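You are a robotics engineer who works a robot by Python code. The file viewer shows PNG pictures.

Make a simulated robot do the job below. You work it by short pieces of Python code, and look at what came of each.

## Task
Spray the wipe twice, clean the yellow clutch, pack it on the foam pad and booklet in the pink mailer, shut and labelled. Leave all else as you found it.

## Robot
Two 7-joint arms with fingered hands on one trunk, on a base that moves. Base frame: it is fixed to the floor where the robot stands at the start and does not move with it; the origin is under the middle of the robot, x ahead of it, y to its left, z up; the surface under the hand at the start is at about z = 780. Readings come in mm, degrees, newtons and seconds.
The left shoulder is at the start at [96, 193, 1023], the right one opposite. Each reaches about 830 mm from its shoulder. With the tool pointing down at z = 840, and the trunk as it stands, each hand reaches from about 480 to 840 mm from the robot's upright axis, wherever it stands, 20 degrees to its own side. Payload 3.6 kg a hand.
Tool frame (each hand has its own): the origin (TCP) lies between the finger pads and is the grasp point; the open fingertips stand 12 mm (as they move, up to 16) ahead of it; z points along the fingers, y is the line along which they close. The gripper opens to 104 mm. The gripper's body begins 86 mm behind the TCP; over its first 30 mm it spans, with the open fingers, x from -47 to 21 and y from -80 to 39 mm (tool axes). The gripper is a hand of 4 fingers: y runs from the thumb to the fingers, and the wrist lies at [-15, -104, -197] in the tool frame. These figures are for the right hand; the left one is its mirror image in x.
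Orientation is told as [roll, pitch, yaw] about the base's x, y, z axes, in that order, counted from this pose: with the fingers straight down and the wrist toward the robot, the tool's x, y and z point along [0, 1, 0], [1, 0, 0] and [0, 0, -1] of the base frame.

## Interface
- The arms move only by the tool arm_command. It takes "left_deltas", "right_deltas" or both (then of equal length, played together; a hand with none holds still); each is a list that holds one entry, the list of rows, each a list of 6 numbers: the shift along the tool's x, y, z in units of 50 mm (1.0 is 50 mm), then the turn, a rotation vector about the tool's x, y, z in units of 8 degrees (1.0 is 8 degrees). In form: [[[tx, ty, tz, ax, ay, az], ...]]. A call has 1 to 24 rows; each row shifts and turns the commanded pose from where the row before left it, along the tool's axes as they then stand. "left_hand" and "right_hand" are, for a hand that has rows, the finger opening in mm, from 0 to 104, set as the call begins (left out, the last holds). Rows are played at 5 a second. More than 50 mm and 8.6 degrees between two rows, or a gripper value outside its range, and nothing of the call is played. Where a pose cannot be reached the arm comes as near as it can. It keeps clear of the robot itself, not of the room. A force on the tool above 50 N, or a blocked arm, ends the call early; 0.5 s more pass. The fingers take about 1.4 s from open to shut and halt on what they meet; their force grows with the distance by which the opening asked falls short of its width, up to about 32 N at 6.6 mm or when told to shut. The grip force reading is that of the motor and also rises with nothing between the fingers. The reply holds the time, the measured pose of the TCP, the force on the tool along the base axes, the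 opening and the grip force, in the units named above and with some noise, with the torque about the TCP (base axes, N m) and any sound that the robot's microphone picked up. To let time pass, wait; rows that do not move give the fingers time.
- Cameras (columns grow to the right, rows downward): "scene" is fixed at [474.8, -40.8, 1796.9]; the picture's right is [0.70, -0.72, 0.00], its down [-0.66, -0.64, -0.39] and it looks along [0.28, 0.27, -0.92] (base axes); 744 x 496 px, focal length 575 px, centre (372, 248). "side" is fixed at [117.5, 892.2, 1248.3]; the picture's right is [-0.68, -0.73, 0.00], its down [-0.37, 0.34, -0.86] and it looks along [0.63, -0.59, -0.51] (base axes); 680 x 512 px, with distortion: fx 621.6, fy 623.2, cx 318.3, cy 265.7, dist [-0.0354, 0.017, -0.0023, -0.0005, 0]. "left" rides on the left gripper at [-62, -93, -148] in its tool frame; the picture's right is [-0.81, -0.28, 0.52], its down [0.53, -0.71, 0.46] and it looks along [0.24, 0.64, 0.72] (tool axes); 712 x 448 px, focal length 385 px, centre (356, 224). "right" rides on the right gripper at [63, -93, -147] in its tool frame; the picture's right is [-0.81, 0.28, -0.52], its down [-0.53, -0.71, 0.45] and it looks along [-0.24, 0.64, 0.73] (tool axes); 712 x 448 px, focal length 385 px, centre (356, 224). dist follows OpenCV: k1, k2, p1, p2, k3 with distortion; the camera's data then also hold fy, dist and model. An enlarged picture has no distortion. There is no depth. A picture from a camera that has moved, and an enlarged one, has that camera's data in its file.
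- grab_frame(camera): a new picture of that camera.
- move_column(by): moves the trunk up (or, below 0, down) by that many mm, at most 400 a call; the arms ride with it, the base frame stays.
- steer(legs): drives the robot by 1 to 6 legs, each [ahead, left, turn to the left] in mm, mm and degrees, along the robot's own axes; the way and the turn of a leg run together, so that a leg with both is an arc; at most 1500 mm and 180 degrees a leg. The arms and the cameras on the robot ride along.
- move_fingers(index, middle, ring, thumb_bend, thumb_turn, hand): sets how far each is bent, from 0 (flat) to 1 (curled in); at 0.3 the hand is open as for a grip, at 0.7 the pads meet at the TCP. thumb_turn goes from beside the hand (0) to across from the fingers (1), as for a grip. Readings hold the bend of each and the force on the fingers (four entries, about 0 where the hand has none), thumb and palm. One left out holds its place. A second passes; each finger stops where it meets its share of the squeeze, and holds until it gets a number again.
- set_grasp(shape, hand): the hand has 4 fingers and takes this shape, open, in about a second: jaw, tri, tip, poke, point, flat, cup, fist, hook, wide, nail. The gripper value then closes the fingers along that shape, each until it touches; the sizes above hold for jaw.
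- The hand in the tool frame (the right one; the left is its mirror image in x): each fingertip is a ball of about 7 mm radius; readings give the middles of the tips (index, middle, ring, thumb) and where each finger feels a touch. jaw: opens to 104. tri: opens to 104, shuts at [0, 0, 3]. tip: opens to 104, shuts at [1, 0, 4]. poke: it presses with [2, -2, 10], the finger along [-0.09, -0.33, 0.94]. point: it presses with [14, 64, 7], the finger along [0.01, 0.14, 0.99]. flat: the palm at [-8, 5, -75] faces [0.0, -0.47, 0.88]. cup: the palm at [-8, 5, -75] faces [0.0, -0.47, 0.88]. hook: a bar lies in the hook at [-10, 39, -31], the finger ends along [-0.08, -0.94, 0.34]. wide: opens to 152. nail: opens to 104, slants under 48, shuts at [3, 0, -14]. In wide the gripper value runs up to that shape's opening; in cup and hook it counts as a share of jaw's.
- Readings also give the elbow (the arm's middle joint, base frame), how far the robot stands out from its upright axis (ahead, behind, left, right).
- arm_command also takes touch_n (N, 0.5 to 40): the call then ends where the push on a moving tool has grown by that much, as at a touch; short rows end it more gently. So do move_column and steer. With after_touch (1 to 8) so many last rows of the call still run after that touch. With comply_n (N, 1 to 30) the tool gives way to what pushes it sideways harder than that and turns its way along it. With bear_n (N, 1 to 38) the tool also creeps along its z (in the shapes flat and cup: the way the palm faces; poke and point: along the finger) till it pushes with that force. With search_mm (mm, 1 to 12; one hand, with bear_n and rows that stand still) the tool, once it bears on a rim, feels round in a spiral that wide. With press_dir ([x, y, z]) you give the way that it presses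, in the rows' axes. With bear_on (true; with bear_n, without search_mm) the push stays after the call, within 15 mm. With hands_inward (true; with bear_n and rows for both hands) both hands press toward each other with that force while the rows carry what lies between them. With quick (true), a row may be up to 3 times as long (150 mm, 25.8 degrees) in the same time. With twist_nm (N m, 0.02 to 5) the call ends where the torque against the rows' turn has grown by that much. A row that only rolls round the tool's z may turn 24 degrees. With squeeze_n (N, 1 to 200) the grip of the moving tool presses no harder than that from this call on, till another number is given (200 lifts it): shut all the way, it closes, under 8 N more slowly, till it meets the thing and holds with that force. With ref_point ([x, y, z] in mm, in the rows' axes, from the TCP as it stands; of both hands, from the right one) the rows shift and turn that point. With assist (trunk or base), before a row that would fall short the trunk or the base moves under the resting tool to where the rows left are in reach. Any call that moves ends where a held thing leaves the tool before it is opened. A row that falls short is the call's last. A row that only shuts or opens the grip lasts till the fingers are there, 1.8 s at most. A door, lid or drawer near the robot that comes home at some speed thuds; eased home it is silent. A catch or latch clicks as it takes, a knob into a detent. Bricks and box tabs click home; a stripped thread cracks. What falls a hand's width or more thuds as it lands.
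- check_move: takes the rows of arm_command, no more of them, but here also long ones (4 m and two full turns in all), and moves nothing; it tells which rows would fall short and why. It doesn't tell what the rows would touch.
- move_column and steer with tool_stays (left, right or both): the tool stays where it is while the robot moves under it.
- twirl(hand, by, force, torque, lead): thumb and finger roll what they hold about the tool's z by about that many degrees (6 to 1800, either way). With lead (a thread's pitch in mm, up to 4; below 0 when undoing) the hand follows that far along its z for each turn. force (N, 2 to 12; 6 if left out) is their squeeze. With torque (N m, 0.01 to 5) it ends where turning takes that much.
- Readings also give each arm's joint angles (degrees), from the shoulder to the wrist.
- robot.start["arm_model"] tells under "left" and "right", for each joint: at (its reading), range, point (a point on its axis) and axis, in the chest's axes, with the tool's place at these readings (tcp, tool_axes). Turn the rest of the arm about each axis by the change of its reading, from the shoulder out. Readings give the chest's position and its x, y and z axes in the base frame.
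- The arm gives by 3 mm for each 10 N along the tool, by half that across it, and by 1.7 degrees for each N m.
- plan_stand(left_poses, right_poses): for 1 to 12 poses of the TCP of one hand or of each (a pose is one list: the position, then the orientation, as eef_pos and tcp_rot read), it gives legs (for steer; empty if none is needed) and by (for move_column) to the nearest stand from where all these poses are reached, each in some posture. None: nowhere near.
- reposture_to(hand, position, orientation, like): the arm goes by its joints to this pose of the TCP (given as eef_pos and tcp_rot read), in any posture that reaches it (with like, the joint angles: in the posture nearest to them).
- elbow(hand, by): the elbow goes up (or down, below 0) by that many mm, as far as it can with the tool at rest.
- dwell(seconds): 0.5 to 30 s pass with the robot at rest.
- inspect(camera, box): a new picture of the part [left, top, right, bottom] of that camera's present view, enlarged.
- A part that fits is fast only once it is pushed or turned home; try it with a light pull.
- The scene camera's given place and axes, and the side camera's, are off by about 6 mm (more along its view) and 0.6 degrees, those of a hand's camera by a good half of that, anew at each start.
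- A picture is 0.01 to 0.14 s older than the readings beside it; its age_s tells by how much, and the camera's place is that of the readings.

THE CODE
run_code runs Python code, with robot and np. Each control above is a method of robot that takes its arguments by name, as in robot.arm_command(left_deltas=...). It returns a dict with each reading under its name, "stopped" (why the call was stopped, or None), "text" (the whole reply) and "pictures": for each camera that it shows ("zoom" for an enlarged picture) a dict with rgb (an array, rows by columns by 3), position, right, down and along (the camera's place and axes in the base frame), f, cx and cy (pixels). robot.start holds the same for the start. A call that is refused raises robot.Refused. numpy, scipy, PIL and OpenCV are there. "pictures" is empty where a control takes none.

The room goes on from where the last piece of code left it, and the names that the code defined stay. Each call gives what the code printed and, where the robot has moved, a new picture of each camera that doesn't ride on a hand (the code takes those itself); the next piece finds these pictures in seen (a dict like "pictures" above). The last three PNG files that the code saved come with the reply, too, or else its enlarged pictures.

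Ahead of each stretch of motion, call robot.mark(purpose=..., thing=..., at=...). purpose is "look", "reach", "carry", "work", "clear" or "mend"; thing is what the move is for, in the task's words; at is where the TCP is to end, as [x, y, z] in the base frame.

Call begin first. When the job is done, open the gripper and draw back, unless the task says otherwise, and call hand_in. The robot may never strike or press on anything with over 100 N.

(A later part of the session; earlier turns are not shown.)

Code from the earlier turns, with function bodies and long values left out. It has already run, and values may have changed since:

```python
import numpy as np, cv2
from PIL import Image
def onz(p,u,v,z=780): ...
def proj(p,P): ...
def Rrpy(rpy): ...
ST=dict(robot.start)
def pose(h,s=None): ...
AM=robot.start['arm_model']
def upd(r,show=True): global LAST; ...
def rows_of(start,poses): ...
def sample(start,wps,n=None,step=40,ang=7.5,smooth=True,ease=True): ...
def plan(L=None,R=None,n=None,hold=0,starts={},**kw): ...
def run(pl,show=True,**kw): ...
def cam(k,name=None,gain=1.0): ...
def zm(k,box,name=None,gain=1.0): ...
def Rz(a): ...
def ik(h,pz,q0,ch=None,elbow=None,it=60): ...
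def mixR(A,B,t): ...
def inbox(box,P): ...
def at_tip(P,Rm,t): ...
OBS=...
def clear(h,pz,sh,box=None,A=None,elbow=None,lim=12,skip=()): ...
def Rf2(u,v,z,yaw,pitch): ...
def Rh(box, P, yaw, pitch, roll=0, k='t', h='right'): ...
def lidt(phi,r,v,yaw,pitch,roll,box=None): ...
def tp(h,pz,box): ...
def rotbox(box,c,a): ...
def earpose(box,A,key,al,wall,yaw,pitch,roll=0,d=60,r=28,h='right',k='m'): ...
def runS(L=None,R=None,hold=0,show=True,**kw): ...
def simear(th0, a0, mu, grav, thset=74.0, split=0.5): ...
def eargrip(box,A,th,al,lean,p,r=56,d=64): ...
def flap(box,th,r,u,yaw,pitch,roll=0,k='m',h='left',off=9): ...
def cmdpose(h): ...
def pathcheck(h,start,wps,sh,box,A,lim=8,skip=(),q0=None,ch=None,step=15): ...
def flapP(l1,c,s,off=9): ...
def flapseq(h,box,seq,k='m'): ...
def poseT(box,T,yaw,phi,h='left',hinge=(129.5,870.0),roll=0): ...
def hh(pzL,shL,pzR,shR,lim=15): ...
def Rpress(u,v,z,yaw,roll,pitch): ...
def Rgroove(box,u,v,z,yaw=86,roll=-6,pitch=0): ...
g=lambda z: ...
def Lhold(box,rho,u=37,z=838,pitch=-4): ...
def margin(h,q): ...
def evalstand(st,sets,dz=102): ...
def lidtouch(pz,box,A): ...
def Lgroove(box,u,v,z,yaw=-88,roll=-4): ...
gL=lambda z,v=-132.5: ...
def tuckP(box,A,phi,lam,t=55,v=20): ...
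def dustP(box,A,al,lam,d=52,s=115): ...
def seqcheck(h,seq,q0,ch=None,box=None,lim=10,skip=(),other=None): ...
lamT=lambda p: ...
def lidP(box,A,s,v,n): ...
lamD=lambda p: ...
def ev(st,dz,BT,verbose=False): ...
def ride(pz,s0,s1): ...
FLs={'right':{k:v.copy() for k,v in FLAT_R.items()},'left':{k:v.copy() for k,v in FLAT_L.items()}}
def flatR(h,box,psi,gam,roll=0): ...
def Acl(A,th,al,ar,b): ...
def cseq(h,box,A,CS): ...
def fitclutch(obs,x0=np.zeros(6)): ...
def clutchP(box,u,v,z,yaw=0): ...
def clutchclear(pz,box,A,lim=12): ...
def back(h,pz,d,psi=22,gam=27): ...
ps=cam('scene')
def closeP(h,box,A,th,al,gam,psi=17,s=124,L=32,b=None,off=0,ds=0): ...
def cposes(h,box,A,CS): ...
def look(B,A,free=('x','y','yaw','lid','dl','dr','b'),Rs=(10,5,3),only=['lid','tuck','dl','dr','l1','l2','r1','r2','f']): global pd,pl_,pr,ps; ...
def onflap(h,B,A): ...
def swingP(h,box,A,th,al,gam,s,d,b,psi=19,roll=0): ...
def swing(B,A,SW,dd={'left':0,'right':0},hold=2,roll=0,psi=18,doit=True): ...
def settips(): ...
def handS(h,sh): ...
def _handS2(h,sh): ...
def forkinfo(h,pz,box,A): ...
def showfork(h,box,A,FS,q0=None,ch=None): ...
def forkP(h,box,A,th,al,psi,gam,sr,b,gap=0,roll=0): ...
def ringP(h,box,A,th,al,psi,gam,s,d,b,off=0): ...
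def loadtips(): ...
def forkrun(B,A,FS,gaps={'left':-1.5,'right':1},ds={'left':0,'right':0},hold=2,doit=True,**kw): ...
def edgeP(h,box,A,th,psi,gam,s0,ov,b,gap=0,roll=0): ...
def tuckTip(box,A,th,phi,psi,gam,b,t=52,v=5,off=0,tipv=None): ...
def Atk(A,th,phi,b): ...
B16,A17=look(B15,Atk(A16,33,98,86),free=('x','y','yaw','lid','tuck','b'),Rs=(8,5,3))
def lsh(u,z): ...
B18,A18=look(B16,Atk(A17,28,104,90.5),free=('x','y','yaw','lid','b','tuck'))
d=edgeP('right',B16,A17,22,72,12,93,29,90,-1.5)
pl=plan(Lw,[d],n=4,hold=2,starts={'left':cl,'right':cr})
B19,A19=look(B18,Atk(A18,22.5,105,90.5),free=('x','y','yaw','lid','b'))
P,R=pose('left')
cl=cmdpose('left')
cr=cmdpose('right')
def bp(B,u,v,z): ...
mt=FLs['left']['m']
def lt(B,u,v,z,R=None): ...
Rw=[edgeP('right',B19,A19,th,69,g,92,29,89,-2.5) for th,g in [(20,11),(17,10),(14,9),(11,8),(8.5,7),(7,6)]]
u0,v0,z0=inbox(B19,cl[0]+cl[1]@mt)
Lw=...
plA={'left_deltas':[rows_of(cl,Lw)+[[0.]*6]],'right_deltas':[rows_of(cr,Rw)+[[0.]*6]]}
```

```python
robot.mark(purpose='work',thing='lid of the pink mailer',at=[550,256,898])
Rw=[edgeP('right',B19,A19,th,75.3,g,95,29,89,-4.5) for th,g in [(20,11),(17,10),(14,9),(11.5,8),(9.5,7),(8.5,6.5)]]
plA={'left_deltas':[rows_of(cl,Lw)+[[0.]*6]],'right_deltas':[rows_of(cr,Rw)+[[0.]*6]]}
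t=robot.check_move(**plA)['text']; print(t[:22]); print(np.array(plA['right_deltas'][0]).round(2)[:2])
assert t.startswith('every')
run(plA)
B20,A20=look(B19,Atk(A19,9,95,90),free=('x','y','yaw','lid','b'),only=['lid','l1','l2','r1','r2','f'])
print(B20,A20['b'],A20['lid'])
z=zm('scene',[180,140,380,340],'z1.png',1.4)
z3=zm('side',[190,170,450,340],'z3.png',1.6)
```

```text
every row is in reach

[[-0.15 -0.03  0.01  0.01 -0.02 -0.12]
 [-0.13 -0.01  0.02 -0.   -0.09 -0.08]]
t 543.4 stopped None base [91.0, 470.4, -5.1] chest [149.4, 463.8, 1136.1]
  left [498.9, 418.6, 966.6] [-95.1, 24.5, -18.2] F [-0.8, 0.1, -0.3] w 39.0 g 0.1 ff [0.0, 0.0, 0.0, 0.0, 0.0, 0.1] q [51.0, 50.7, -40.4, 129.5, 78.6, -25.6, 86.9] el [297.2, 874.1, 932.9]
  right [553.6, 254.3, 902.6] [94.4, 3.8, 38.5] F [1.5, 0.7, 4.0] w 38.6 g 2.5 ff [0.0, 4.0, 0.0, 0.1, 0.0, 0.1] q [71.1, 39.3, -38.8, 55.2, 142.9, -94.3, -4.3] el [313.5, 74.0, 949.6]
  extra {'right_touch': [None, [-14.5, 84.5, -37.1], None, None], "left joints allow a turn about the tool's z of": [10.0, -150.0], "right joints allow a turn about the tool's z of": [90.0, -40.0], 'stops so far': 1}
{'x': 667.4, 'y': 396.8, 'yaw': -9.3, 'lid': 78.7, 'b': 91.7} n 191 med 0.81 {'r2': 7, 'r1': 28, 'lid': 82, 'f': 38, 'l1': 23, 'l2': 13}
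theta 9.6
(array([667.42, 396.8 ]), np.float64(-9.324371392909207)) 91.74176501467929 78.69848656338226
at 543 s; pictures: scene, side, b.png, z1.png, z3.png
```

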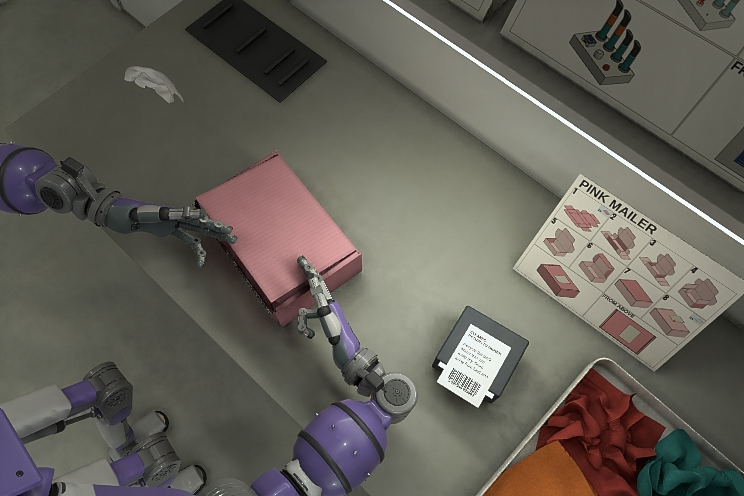

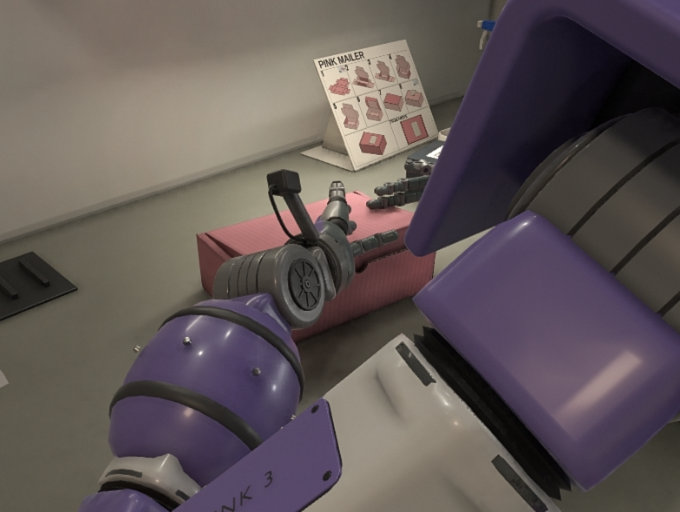

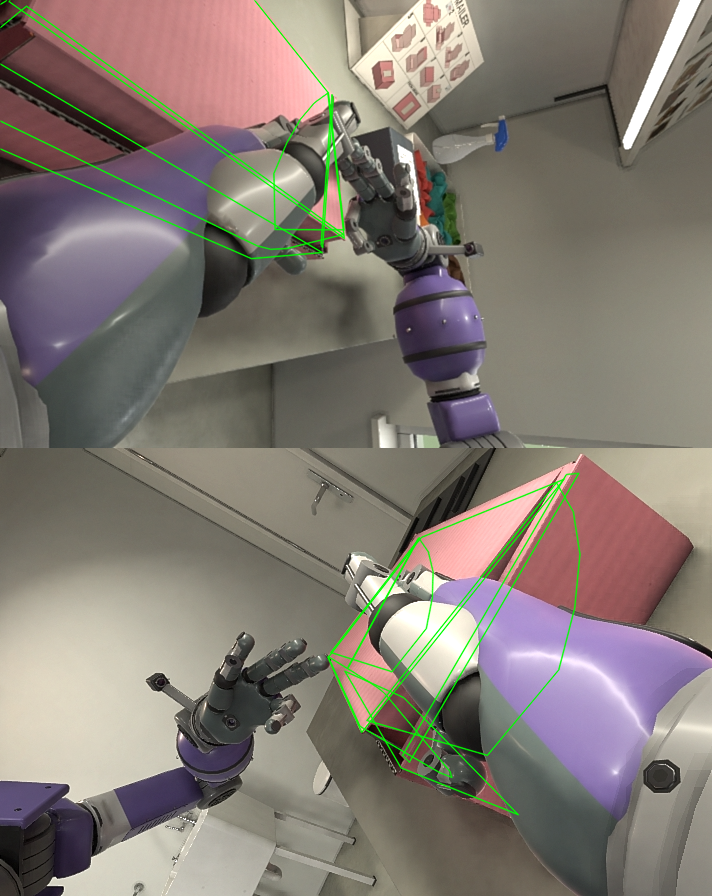

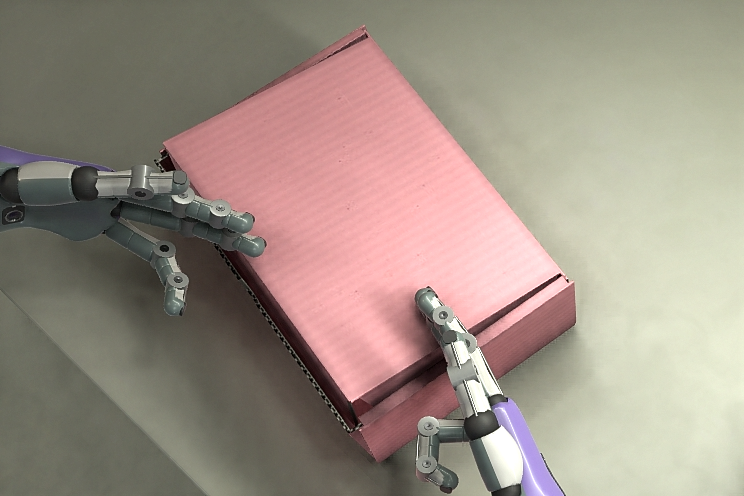

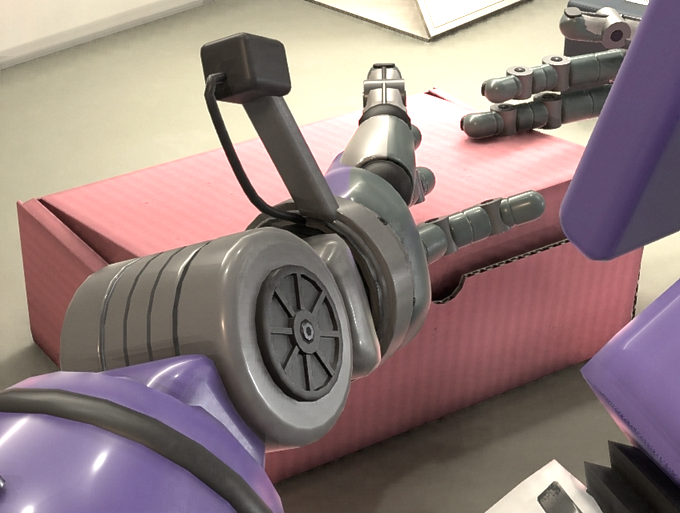

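```python
cl=cmdpose('left')
print(inbox(B20,cl[0]+cl[1]@mt))
Lw=[lt(B20,-66,-1,903),lt(B20,-65,-1,890),lt(B20,-66,-1,876)]
for l,th in zip(Lw,[9.6,5,0]): print(clear('left',l,'K',B20,Atk(A20,th,90+th*.55,90.5),lim=8))
robot.mark(purpose='work',thing='lid of the pink mailer',at=[float(x) for x in Lw[-1][0]])
pl=plan(Lw,None,n=6,hold=1,starts={'left':cl})
t=robot.check_move(**pl)['text']; assert t.startswith('every'),t
run(pl)
P,R=pose('left'); print('m tip',inbox(B20,P+R@np.array(ST['left_fingertips'][1])))
z=zm('scene',[180,140,380,340],'z1.png',1.4)
z3=zm('side',[190,170,450,340],'z3.png',1.6)
```

```text
[-76.75  -0.98 912.15]
['lid:m 3', 'tuck:m 7']
['lid:m 3']
['lid:m 3']
t 545.1 stopped None base [91.0, 470.3, -5.1] chest [149.1, 463.8, 1136.5]
  left [509.2, 416.3, 931.3] [-94.9, 24.0, -17.9] F [0.6, 0.0, 2.3] w 39.0 g 1.1 ff [0.1, 2.5, 0.0, 0.1, 0.1, 0.0] q [50.4, 49.2, -43.8, 123.3, 86.6, -22.3, 73.9] el [299.2, 868.7, 927.9]
  right [554.0, 255.2, 901.3] [94.7, 4.6, 38.6] F [0.2, -0.2, -0.6] w 38.6 g 0.0 ff [0.0, 0.0, 0.0, 0.0, 0.0, 0.1] q [71.1, 39.3, -39.0, 55.0, 142.8, -94.3, -3.8] el [312.8, 74.7, 949.8]
  extra {'left_touch': [None, [11.8, 111.1, -17.6], None, None], "left joints allow a turn about the tool's z of": [10.0, -160.0], 'stops so far': 1}
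m tip [-64.65  -3.41 880.87]
at 545 s; pictures: scene, side, z1.png, z3.png
```

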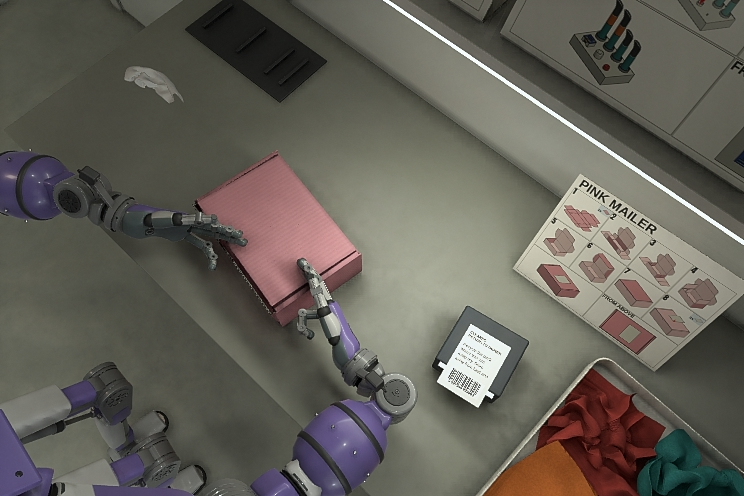

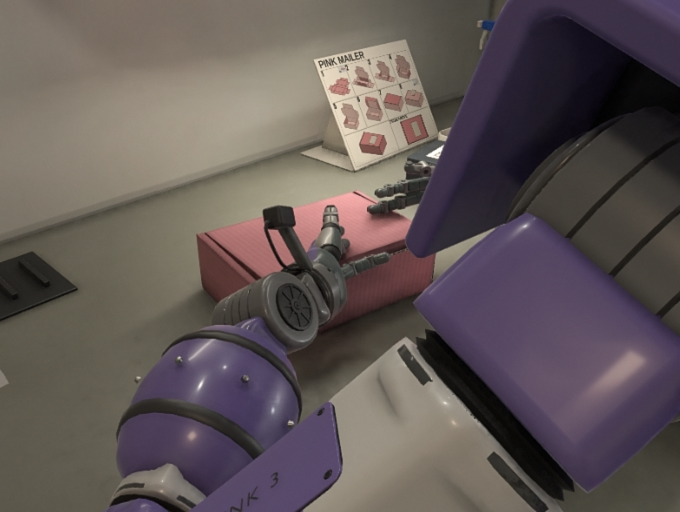

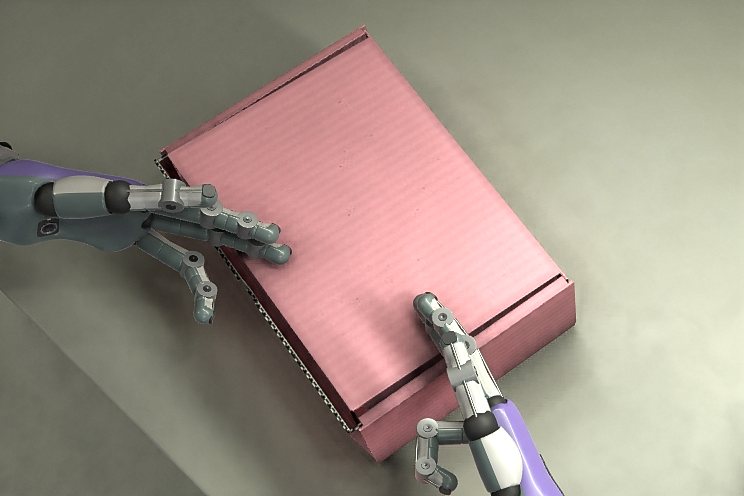

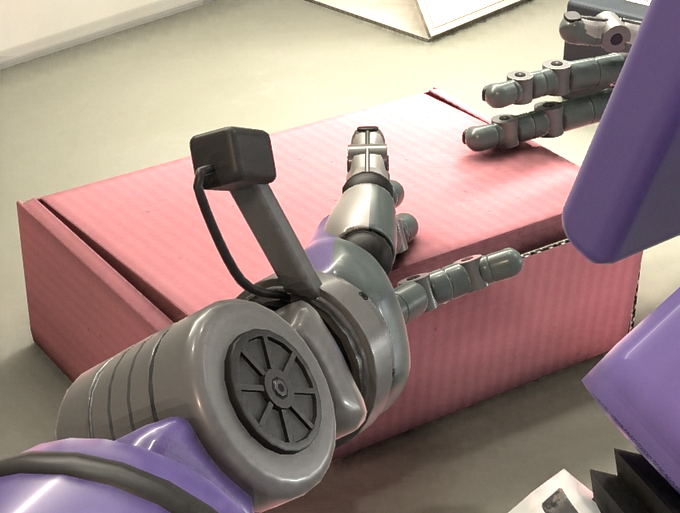

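```python
R=pose('left')[1]; pdn=[float(x) for x in R.T@np.array([0,0,-1.])]
upd(robot.arm_command(left_deltas=[[[0.]*6]*11],bear_n=7,press_dir=pdn,bear_on=True))
P,R=pose('left'); print('m tip',inbox(B20,P+R@np.array(ST['left_fingertips'][1])),ST['left_fingertips'])
z=zm('scene',[180,140,380,340],'z1.png',1.4)
z3=zm('side',[190,170,450,340],'z3.png',1.6)
pr=cam('right','z2.png',1.3)
```

```text
t 547.7 stopped None base [91.0, 470.3, -5.1] chest [149.1, 463.9, 1136.5]
  left [509.8, 417.1, 919.6] [-94.9, 24.0, -17.8] F [1.5, 0.0, 2.2] w 39.0 g 1.1 ff [0.0, 2.6, 0.1, 0.0, 0.1, 0.0] q [49.2, 48.6, -44.1, 122.0, 88.6, -21.8, 70.3] el [292.5, 866.5, 922.8]
  right [554.1, 255.3, 901.5] [94.7, 4.6, 38.6] F [0.7, 0.6, 0.5] w 38.6 g 0.1 ff [0.0, 0.0, 0.0, 0.0, 0.2, 0.0] q [71.1, 39.3, -39.0, 55.0, 142.8, -94.3, -3.8] el [312.8, 74.7, 949.8]
  extra {'left_mean force': [0.28, 0.23, 2.36], 'left_still pressing with': 7, 'left_touch': [None, [11.2, 112.8, -16.5], None, None], 'right_mean force': [0.04, 0.01, 0.07], "left joints allow a turn about the tool's z of": [10.0, -160.0], 'stops so far': 1}
m tip [-64.19  -2.36 869.17] [[-11.2, 97.5, -25.0], [6.7, 105.6, -17.7], [27.6, 44.3, 1.0], [-40.8, 55.8, -47.6]]
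at 548 s; pictures: scene, side, z1.png, z3.png, z2.png
```

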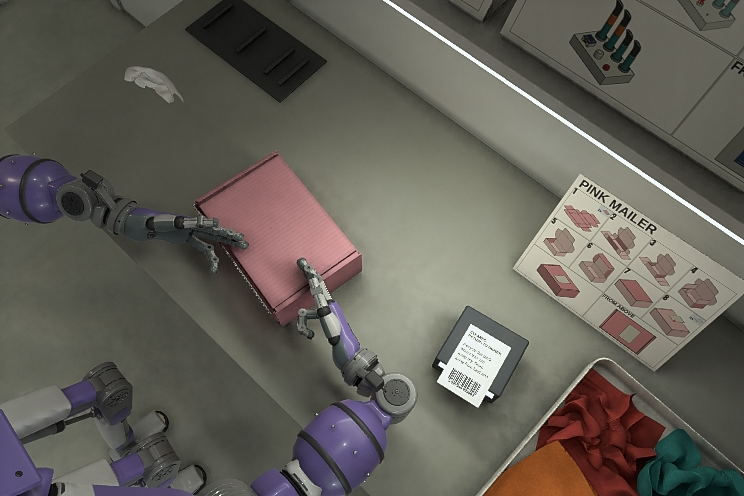

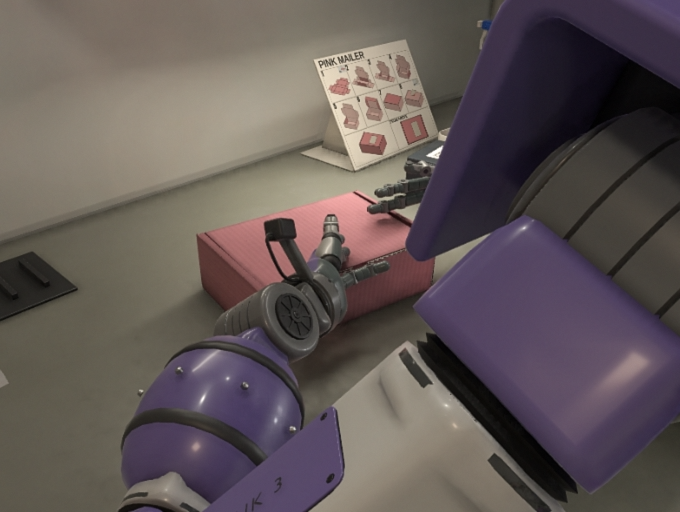

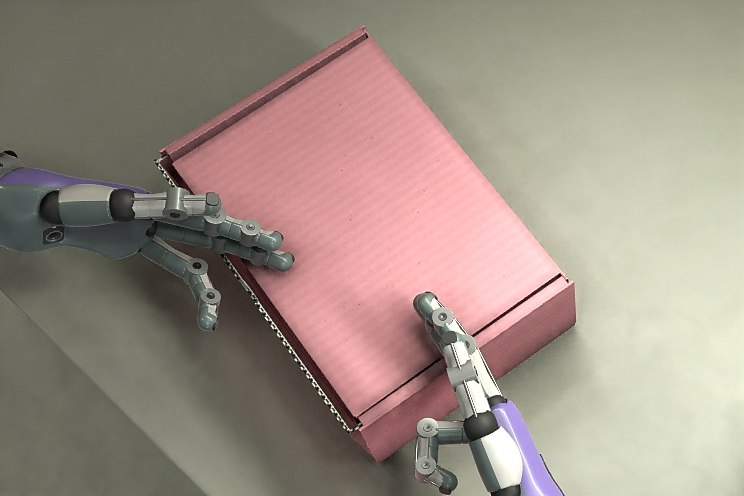

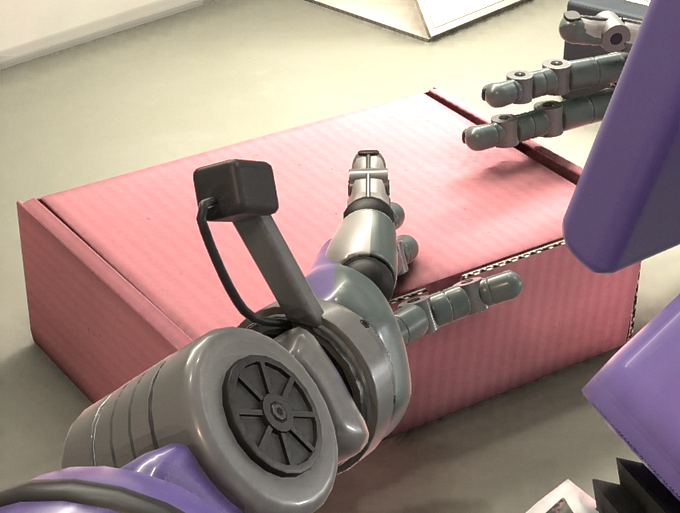

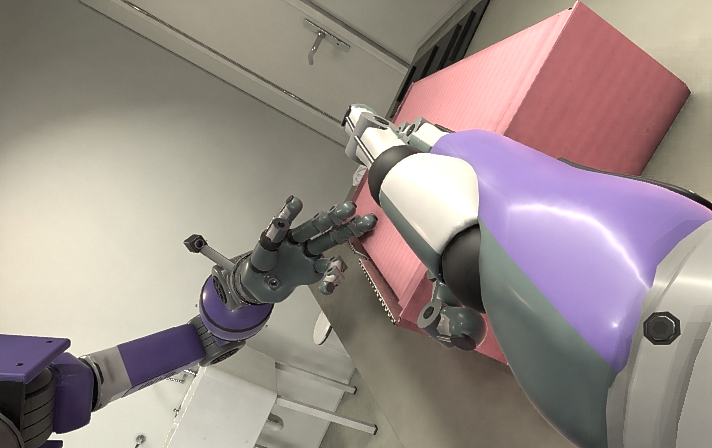

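```python
zl=zm('scene',[420,295,545,420],'z1.png',1.0)
print(zl['rgb'].shape, OBS)
```

```text
(496, 744, 3) {'table': ((454, -715, 752), (1125, 1030, 780)), 'disp': ((672, -100, 780), (815, 30, 852)), 'basket': ((480, -700, 780), (890, -145, 835)), 'wall': ((1125, -800, 0), (1300, 1300, 2000)), 'sheet': ((930, -245, 780), (1060, 55, 985)), 'pad': ((870, 650, 780), (1025, 965, 802)), 'label': ((645, -75, 850), (700, 10, 860)), 'wipe': ((685, 790, 780), (750, 940, 812))}
at 548 s; pictures: z1.png
```

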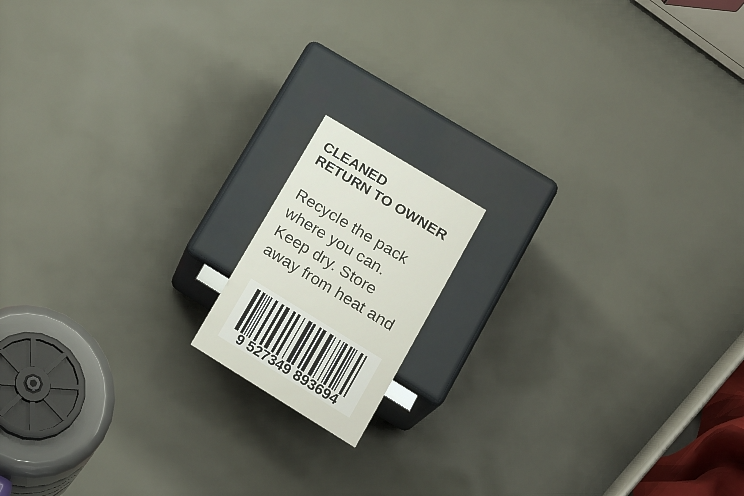

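```python
cs=np.array([onz(zl,u,v,853) for u,v in [(190.5,344),(356,447),(486,211),(325.5,115)]])
print(cs.round(1), np.linalg.norm(cs[0]-cs[1]),np.linalg.norm(cs[1]-cs[2]),np.linalg.norm(cs[2]-cs[3]),np.linalg.norm(cs[3]-cs[0]))
Lf=(cs[0]+cs[1])/2; Lb=(cs[2]+cs[3])/2; la=(Lb-Lf)/np.linalg.norm(Lb-Lf); lyaw=np.degrees(np.arctan2(la[1],la[0])); print(Lf,Lb,lyaw)
print('disp',[onz(zl,u,v,850).round(1) for u,v in [(186,252),(441,405),(558,184),(313,40)]])
q0=np.array(ST['right_joint angles'],float)
print(np.array(AM['right']['range']))
def gp(al,back=0,up=0,d=0): return (Lf+la*(15-back)+np.array([0,0,2+up]),Rrpy([0,al-90,lyaw+d]))
for al in (20,25,30,35):
    for nm,pz in (('pre',gp(al,55,15)),('pinch',gp(al)),('place',(bp(B20,-40,0,905),Rrpy([0,al-90,B20[1]])))):
        q=q0.copy()
        for p_ in sample(pose('right'),[gp(al,55,15),pz],step=15,ang=4,ease=False): q,e,a,pts=ik('right',p_,q,it=15)
        print(al,nm,q.round(0),round(e,1),round(a,1),pts[3].round(0),clear('right',pz,30 if nm!='place' else 0,B20,Atk(A20,0,90,90),pts[3],lim=22,skip=('label',)))
```

```text
[[663.4   6.2 853. ]
 [679.1 -68.8 853. ]
 [790.6 -45.9 853. ]
 [775.5  29.  853. ]] 76.53617195700775 113.81984010491551 76.45048957214973 114.36243705669163
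[671.26 -31.3  853.  ] [783.04  -8.45 853.  ] 11.553588840362218
disp [array([691.1,  32.9, 850. ]), array([716.5, -82.9, 850. ]), array([821.7, -60.5, 850. ]), array([798.2,  54.8, 850. ])]
[[ -66.  170.]
 [ -23.  147.]
 [-147.  147.]
 [   2.  144.]
 [-164.  164.]
 [-115.  115.]
 [-172.  172.]]
20 pre [  38.   37.   17.   64.  149.  -49. -112.] 0.0 0.0 [189.  72. 887.] ['basket:wrist 21']
20 pinch [  51.   34.   12.   50.  146.  -53. -116.] 0.0 0.0 [249.  82. 896.] ['table:wrist -2', 'table:cam 19', 'table:fore 9', 'disp:i 15', 'disp:m 14', 'disp:r 17', 'disp:t -8', 'basket:wrist 11']
20 place [ 170.  -23.  -22.    2.  100. -114. -172.] 567.2 176.2 [ 326.  388. 1357.] ['f:t 17', 'lid:t 16', 'tuck:t 17']
25 pre [  36.   40.   16.   69.  147.  -44. -107.] 0.0 0.0 [178.  61. 895.] []
25 pinch [  49.   37.    9.   56.  144.  -46. -111.] 0.0 0.0 [236.  73. 899.] ['table:wrist 17', 'disp:i 14', 'disp:m 13', 'disp:r 16', 'disp:t -8', 'basket:wrist 12']
25 place [ 141.  -23. -147.  115.   35. -113. -172.] 79.4 25.4 [ 433.  383. 1198.] ['f:t 22', 'lid:t 19', 'tuck:t 21']
30 pre [  34.   44.   13.   72.  144.  -39. -101.] 0.0 0.0 [168.  47. 907.] []
30 pinch [  47.   40.    6.   60.  141.  -41. -104.] 0.0 0.0 [226.  60. 906.] ['disp:i 13', 'disp:m 12', 'disp:r 15', 'disp:t -8', 'basket:wrist 18']
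30 place [ 145.  -23. -147.  118.   36. -107. -172.] 77.1 23.7 [ 427.  383. 1218.] ['lid:t 22']
35 pre [ 32.  48.  10.  75. 142. -34. -95.] 0.0 0.0 [161.  32. 923.] []
35 pinch [ 46.  44.   2.  64. 139. -36. -98.] 0.0 0.0 [218.  46. 918.] ['disp:i 12', 'disp:m 11', 'disp:r 14', 'disp:t -8']
35 place [ 149.  -23. -147.  120.   37. -100. -172.] 75.3 22.4 [ 419.  384. 1238.] []
at 548 s; pictures: none, as the robot has not moved
```

```python
rng=np.random.default_rng(0); rg=np.array(AM['right']['range'])
def sols(h,pz,n=60,ch=None):
    out=[]; rg=np.array(AM[h]['range'])
    for _ in range(n):
        q,e,a,pts=ik(h,pz,rng.uniform(rg[:,0]*0.7,rg[:,1]*0.7),ch,it=60)
        if e<1 and a<0.5: out.append((q,pts[3]))
    return out
pz=(bp(B20,-40,0,905),Rrpy([0,-65,B20[1]]))
S=sols('right',pz,150)
S.sort(key=lambda s:(np.sign(s[0][5]),s[1][2]))
for q,e in S[::max(1,len(S)//25)]: print(q.round(0),e.round(0))
```

```text
[ 29.   0. -35. 113. -83. -39.  70.] [165. 285. 814.]
[ 32.   4. -39. 113. -81. -44.  71.] [177. 265. 814.]
[ 27.  -3. -32. 113. -85. -34.  69.] [155. 304. 815.]
[ 26.  -4. -32. 113. -85. -33.  69.] [152. 308. 815.]
[ 34.   6. -41. 113. -79. -47.  72.] [187. 252. 816.]
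[ 36.   8. -43. 113. -78. -49.  72.] [193. 243. 817.]
[ 25.  -7. -29. 113. -87. -30.  69.] [145. 323. 817.]
[ 36.   8. -44. 113. -78. -50.  73.] [195. 241. 818.]
[ 22. -12. -26. 113. -90. -24.  68.] [135. 349. 823.]
[ 40.  12. -48. 113. -76. -56.  74.] [213. 220. 823.]
[ 40.  12. -48. 113. -76. -56.  74.] [213. 220. 823.]
[ 41.  13. -50. 113. -75. -57.  75.] [218. 215. 825.]
[ 42.  14. -51. 113. -74. -58.  75.] [222. 211. 827.]
[ 46.  16. -55. 113. -73. -63.  77.] [237. 197. 834.]
[ 19. -19. -21. 113. -97. -15.  70.] [124. 387. 836.]
[ 19. -20. -20. 113. -97. -15.  70.] [124. 388. 837.]
[ 19. -20. -20. 113. -98. -14.  70.] [124. 390. 838.]
[ 18. -20. -20. 113. -98. -14.  70.] [123. 391. 838.]
[ 18. -20. -20. 113. -98. -14.  70.] [123. 391. 838.]
[ 48.  18. -57. 113. -71. -65.  78.] [245. 190. 839.]
[ 48.  18. -58. 113. -71. -66.  78.] [247. 188. 840.]
[ 48.  18. -58. 113. -71. -66.  78.] [247. 188. 840.]
[ 18. -21. -19. 113. -99. -13.  71.] [122. 396. 841.]
[ 18. -21. -19. 113. -99. -13.  71.] [122. 397. 841.]
[ 49.  18. -59. 113. -71. -67.  78.] [250. 186. 842.]
[  17.  -23.  -18.  113. -102.  -11.   73.] [121. 404. 844.]
[  17.  -23.  -18.  113. -102.  -11.   73.] [121. 404. 844.]
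[ 58.  23. -69. 113. -66. -76.  82.] [286. 163. 865.]
[ 60.  23. -71. 113. -65. -78.  83.] [292. 159. 870.]
[ 67.  25. -78. 113. -62. -84.  86.] [316. 149. 890.]
[ 75.  26. -88. 113. -57. -91.  90.] [344. 143. 917.]
[  88.   25. -102.  113.  -49. -101.   98.] [383. 144. 961.]
[  89.   25. -103.  113.  -48. -102.   99.] [386. 145. 964.]
[ 104.   20. -119.  113.  -35. -112.  111.] [ 426.  166. 1022.]
[ 104.   19. -120.  113.  -35. -112.  111.] [ 426.  166. 1023.]
[ 108.   17. -124.  113.  -30. -115.  115.] [ 436.  177. 1041.]
[  30.    2.  -37.  113.   98.   41. -110.] [170. 277. 814.]
[  27.   -3.  -32.  113.   95.   34. -111.] [155. 303. 815.]
[  24.   -8.  -29.  113.   92.   28. -112.] [143. 329. 818.]
[  22.  -11.  -26.  113.   90.   25. -112.] [137. 345. 822.]
[  43.   14.  -52.  113.  106.   59. -105.] [225. 208. 828.]
[  17.  -23.  -18.  113.   78.   11. -107.] [121. 404. 844.]
[  51.   20.  -61.  113.  111.   69. -101.] [260. 179. 848.]
[ 55.  22. -66. 113. 113.  74. -99.] [276. 168. 858.]
[ 58.  23. -68. 113. 114.  76. -98.] [284. 164. 864.]
[ 67.  25. -79. 113. 119.  85. -94.] [318. 149. 892.]
[ 83.  26. -97. 113. 128.  98. -85.] [369. 142. 944.]
[  92.   24. -107.  113.  135.  104.  -79.] [396. 147. 977.]
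[ 101.   21. -116.  113.  142.  110.  -72.] [ 418.  160. 1010.]
at 548 s; pictures: none, as the robot has not moved
```

```python
OBS.pop('label',None); OBS['disp']=((700,-75,780),(815,45,852))
Ac=Atk(A20,-1.5,90,90.5)
cr=cmdpose('right'); al=27
pre=gp(al,55,16)
w1=(cr[0]+np.array([-4,-25,28.]),mixR(cr[1],pre[1],0.1))
w2=(np.array([575,110,925.]),mixR(cr[1],pre[1],0.55))
wps=[w1,w2,pre]
q=pathcheck('right',cr,wps,'K',B20,Ac,lim=15)
pl=plan(None,wps,starts={'right':cr},step=42,ang=8)
print(len(pl['right_deltas'][0]),robot.check_move(**pl)['text'][:300])
# whole way by rows, to see whether the robot's own solver gets to the placing pose
plc=(bp(B20,-40,0,915),Rrpy([0,al-90,B20[1]]))
seq=wps+[gp(al),gp(al,60,25),(np.array([600,180,950.]),mixR(pre[1],plc[1],.5)),plc]
print(robot.check_move(right_deltas=[rows_of(cr,seq)])['text'][:900])
```

```text
right end q [ 36.22  37.7   19.84  70.42 136.51 -44.55 -99.4 ]
17 every row is in reach
right fingertips at the last pose, as now bent (base frame): [[652.0, -23.0, 968.0], [666.0, -44.0, 974.0], [585.0, -75.0, 883.0], [609.0, -3.0, 943.0]]
every row is in reach
right fingertips at the last pose, as now bent (base frame): [[652.0, 411.0, 1012.0], [657.0, 387.0, 1018.0], [570.0, 387.0, 928.0], [619.0, 446.0, 988.0]]
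at 548 s; pictures: scene, side
```

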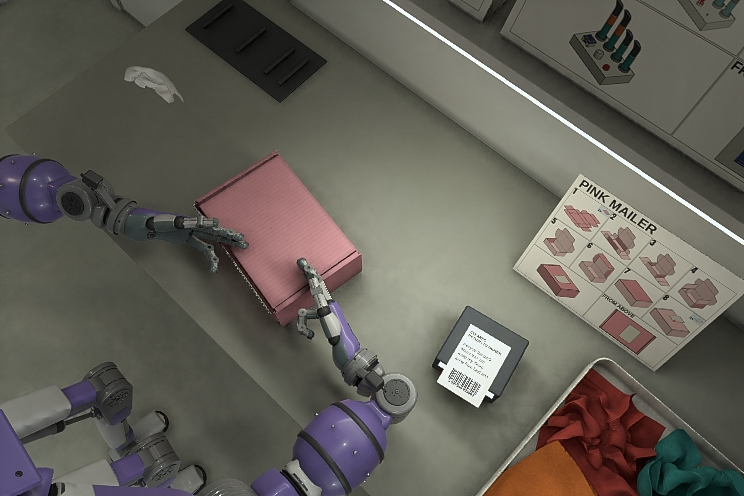

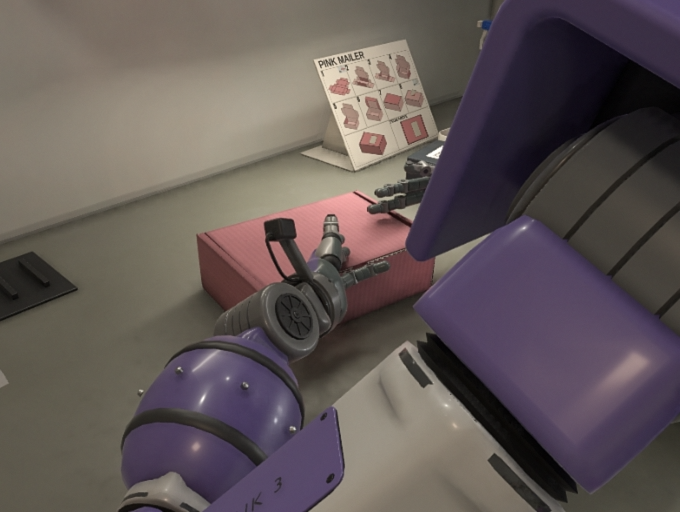

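```python
robot.mark(purpose='reach',thing='label',at=[float(x) for x in gp(al)[0]])
run(pl)
upd(robot.set_grasp(shape='jaw',hand='right'))
pr=cam('right'); 
cs4=np.r_[cs,cs[:1]]
im=Image.fromarray(np.asarray(pr['rgb'])).convert('RGB')
from PIL import ImageDraw
d=ImageDraw.Draw(im)
for c in cs: 
    u,v=proj(pr,c); d.ellipse([u-2,v-2,u+2,v+2],outline=(0,255,0))
    print(c,u,v)
im.resize((1424,896),Image.LANCZOS).save('a.png')
print(ST['right_fingertips'])
```

```text
t 551.6 stopped None base [91.0, 470.4, -5.1] chest [148.8, 464.0, 1136.5]
  left [508.9, 418.8, 912.8] [-94.9, 23.5, -17.6] F [0.3, 0.4, 5.4] w 39.0 g 3.3 ff [0.1, 5.9, 0.1, 0.1, 0.1, 0.0] q [48.3, 48.2, -44.0, 121.2, 90.1, -21.2, 67.1] el [288.0, 866.2, 917.1]
  right [634.4, -39.9, 872.3] [0.1, -63.1, 11.5] F [0.3, 0.5, -0.3] w 38.6 g 0.1 ff [0.0, 0.0, 0.1, 0.1, 0.0, 0.0] q [37.3, 36.2, 21.8, 69.8, 133.0, -46.3, -97.7] el [187.0, 74.5, 882.5]
  extra {'left_still pressing with': 7, 'left_touch': [None, [7.1, 109.8, -15.9], None, None], "right joints allow a turn about the tool's z of": [70.0, -110.0], 'stops so far': 1}
t 552.5 stopped None base [91.0, 470.3, -5.1] chest [148.8, 464.0, 1136.5]
  left [508.9, 418.8, 912.8] [-94.9, 23.5, -17.6] F [-0.4, 0.4, 6.2] w 39.0 g 2.8 ff [0.1, 6.0, 0.0, 0.1, 0.0, 0.1] q [48.3, 48.2, -44.0, 121.2, 90.1, -21.2, 67.1] el [288.0, 866.2, 917.1]
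  right [634.6, -40.1, 872.0] [0.3, -63.0, 11.4] F [0.0, -0.4, -0.2] w 99.9 g 0.0 ff [0.0, 0.0, 0.0, 0.0, 0.0, 0.0] q [37.4, 36.3, 21.8, 69.7, 132.9, -46.3, -97.7] el [186.8, 72.6, 886.2]
  extra {'left_still pressing with': 7, 'left_touch': [None, [6.9, 110.3, -15.9], None, None], 'stops so far': 1}
[663.44   6.16 853.  ] 247.5271492942143 295.2392350444017
[679.08 -68.76 853.  ] 365.64783078706085 359.73501452444424
[790.59 -45.93 853.  ] 317.0913806025215 327.60644882711716
[775.49  29.02 853.  ] 236.98094450186733 283.50182184024777
[[7.3, 61.2, 2.4], [-10.9, 60.0, 3.9], [-25.8, 49.4, 2.3], [8.8, -53.0, 3.6]]
at 552 s; pictures: scene, side, a.png
```

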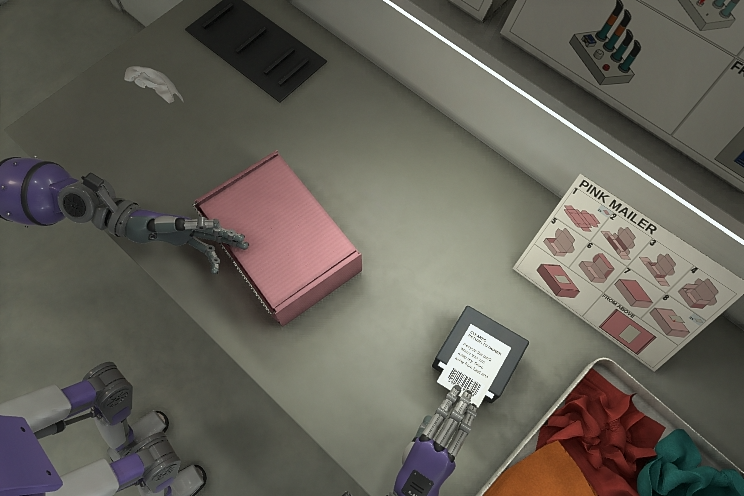

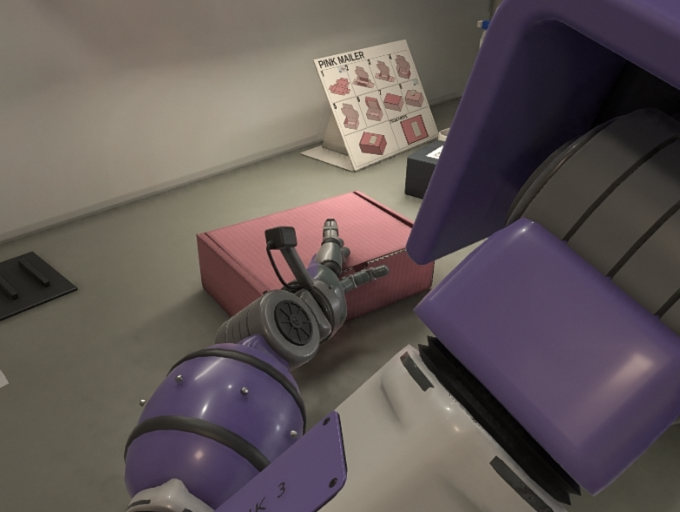

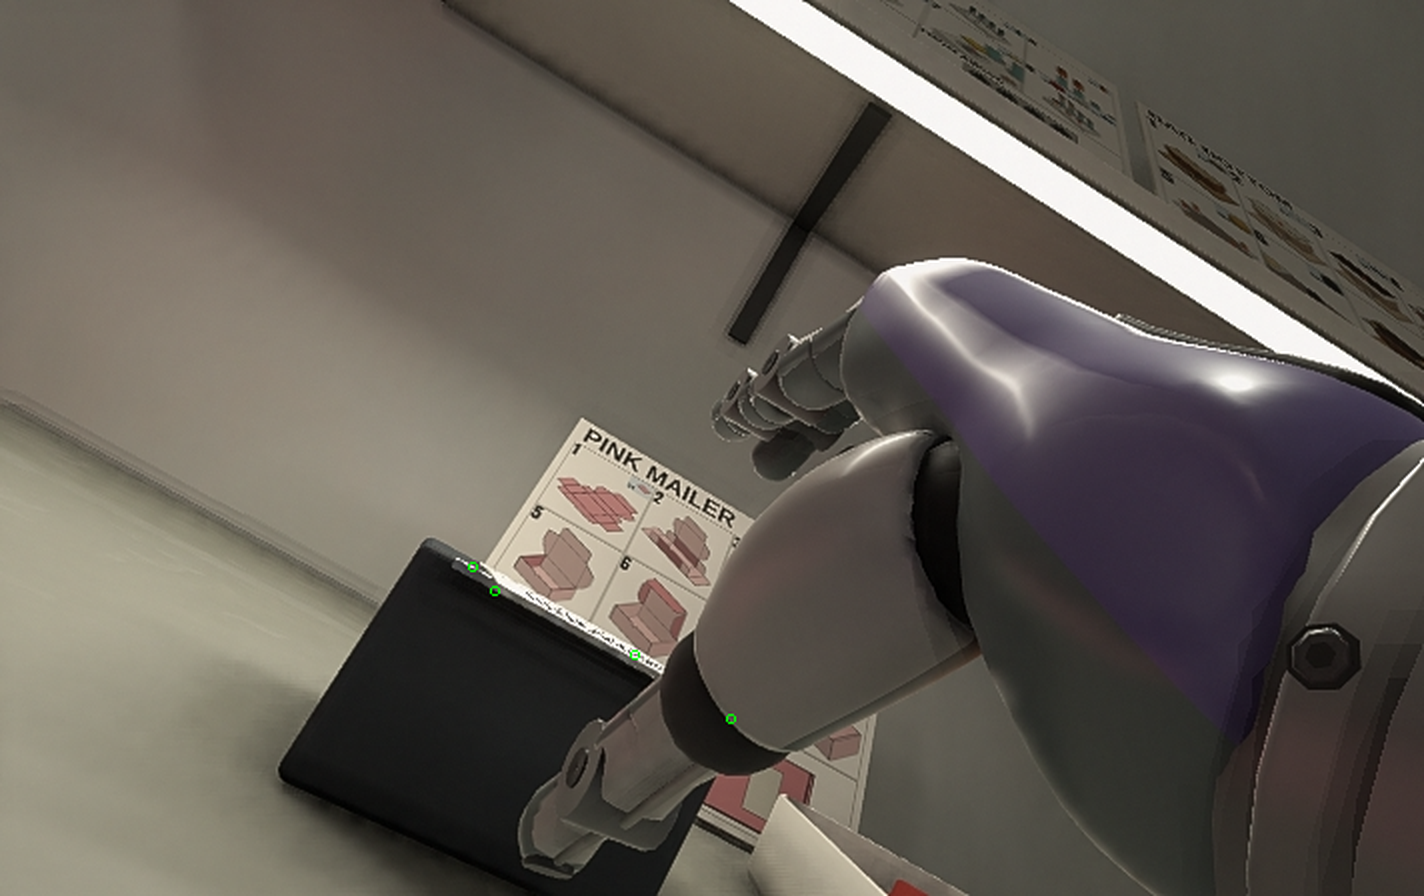

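```python
z=zm('right',[205,255,345,345],'z1.png',1.0)
for c in cs: print(np.round(proj(z,c),1))
print(z['position'])
z2=zm('scene',[585,280,705,375],'z2.png',1.1)
z3=zm('side',[190,170,450,340],'z3.png',1.6)
P,R=pose('left'); print('m tip',inbox(B20,P+R@np.array(ST['left_fingertips'][1])),ST['left_fingertips'])
```

```text
[219.2 200.3]
[807.2 521.4]
[565.5 361.5]
[166.7 141.9]
[452.39 -14.23 860.43]
m tip [-65.72  -1.53 867.72] [[-11.2, 97.5, -25.0], [2.9, 103.2, -16.3], [27.6, 44.3, 1.0], [-40.8, 55.8, -47.6]]
at 552 s; pictures: z1.png, z2.png, z3.png
```

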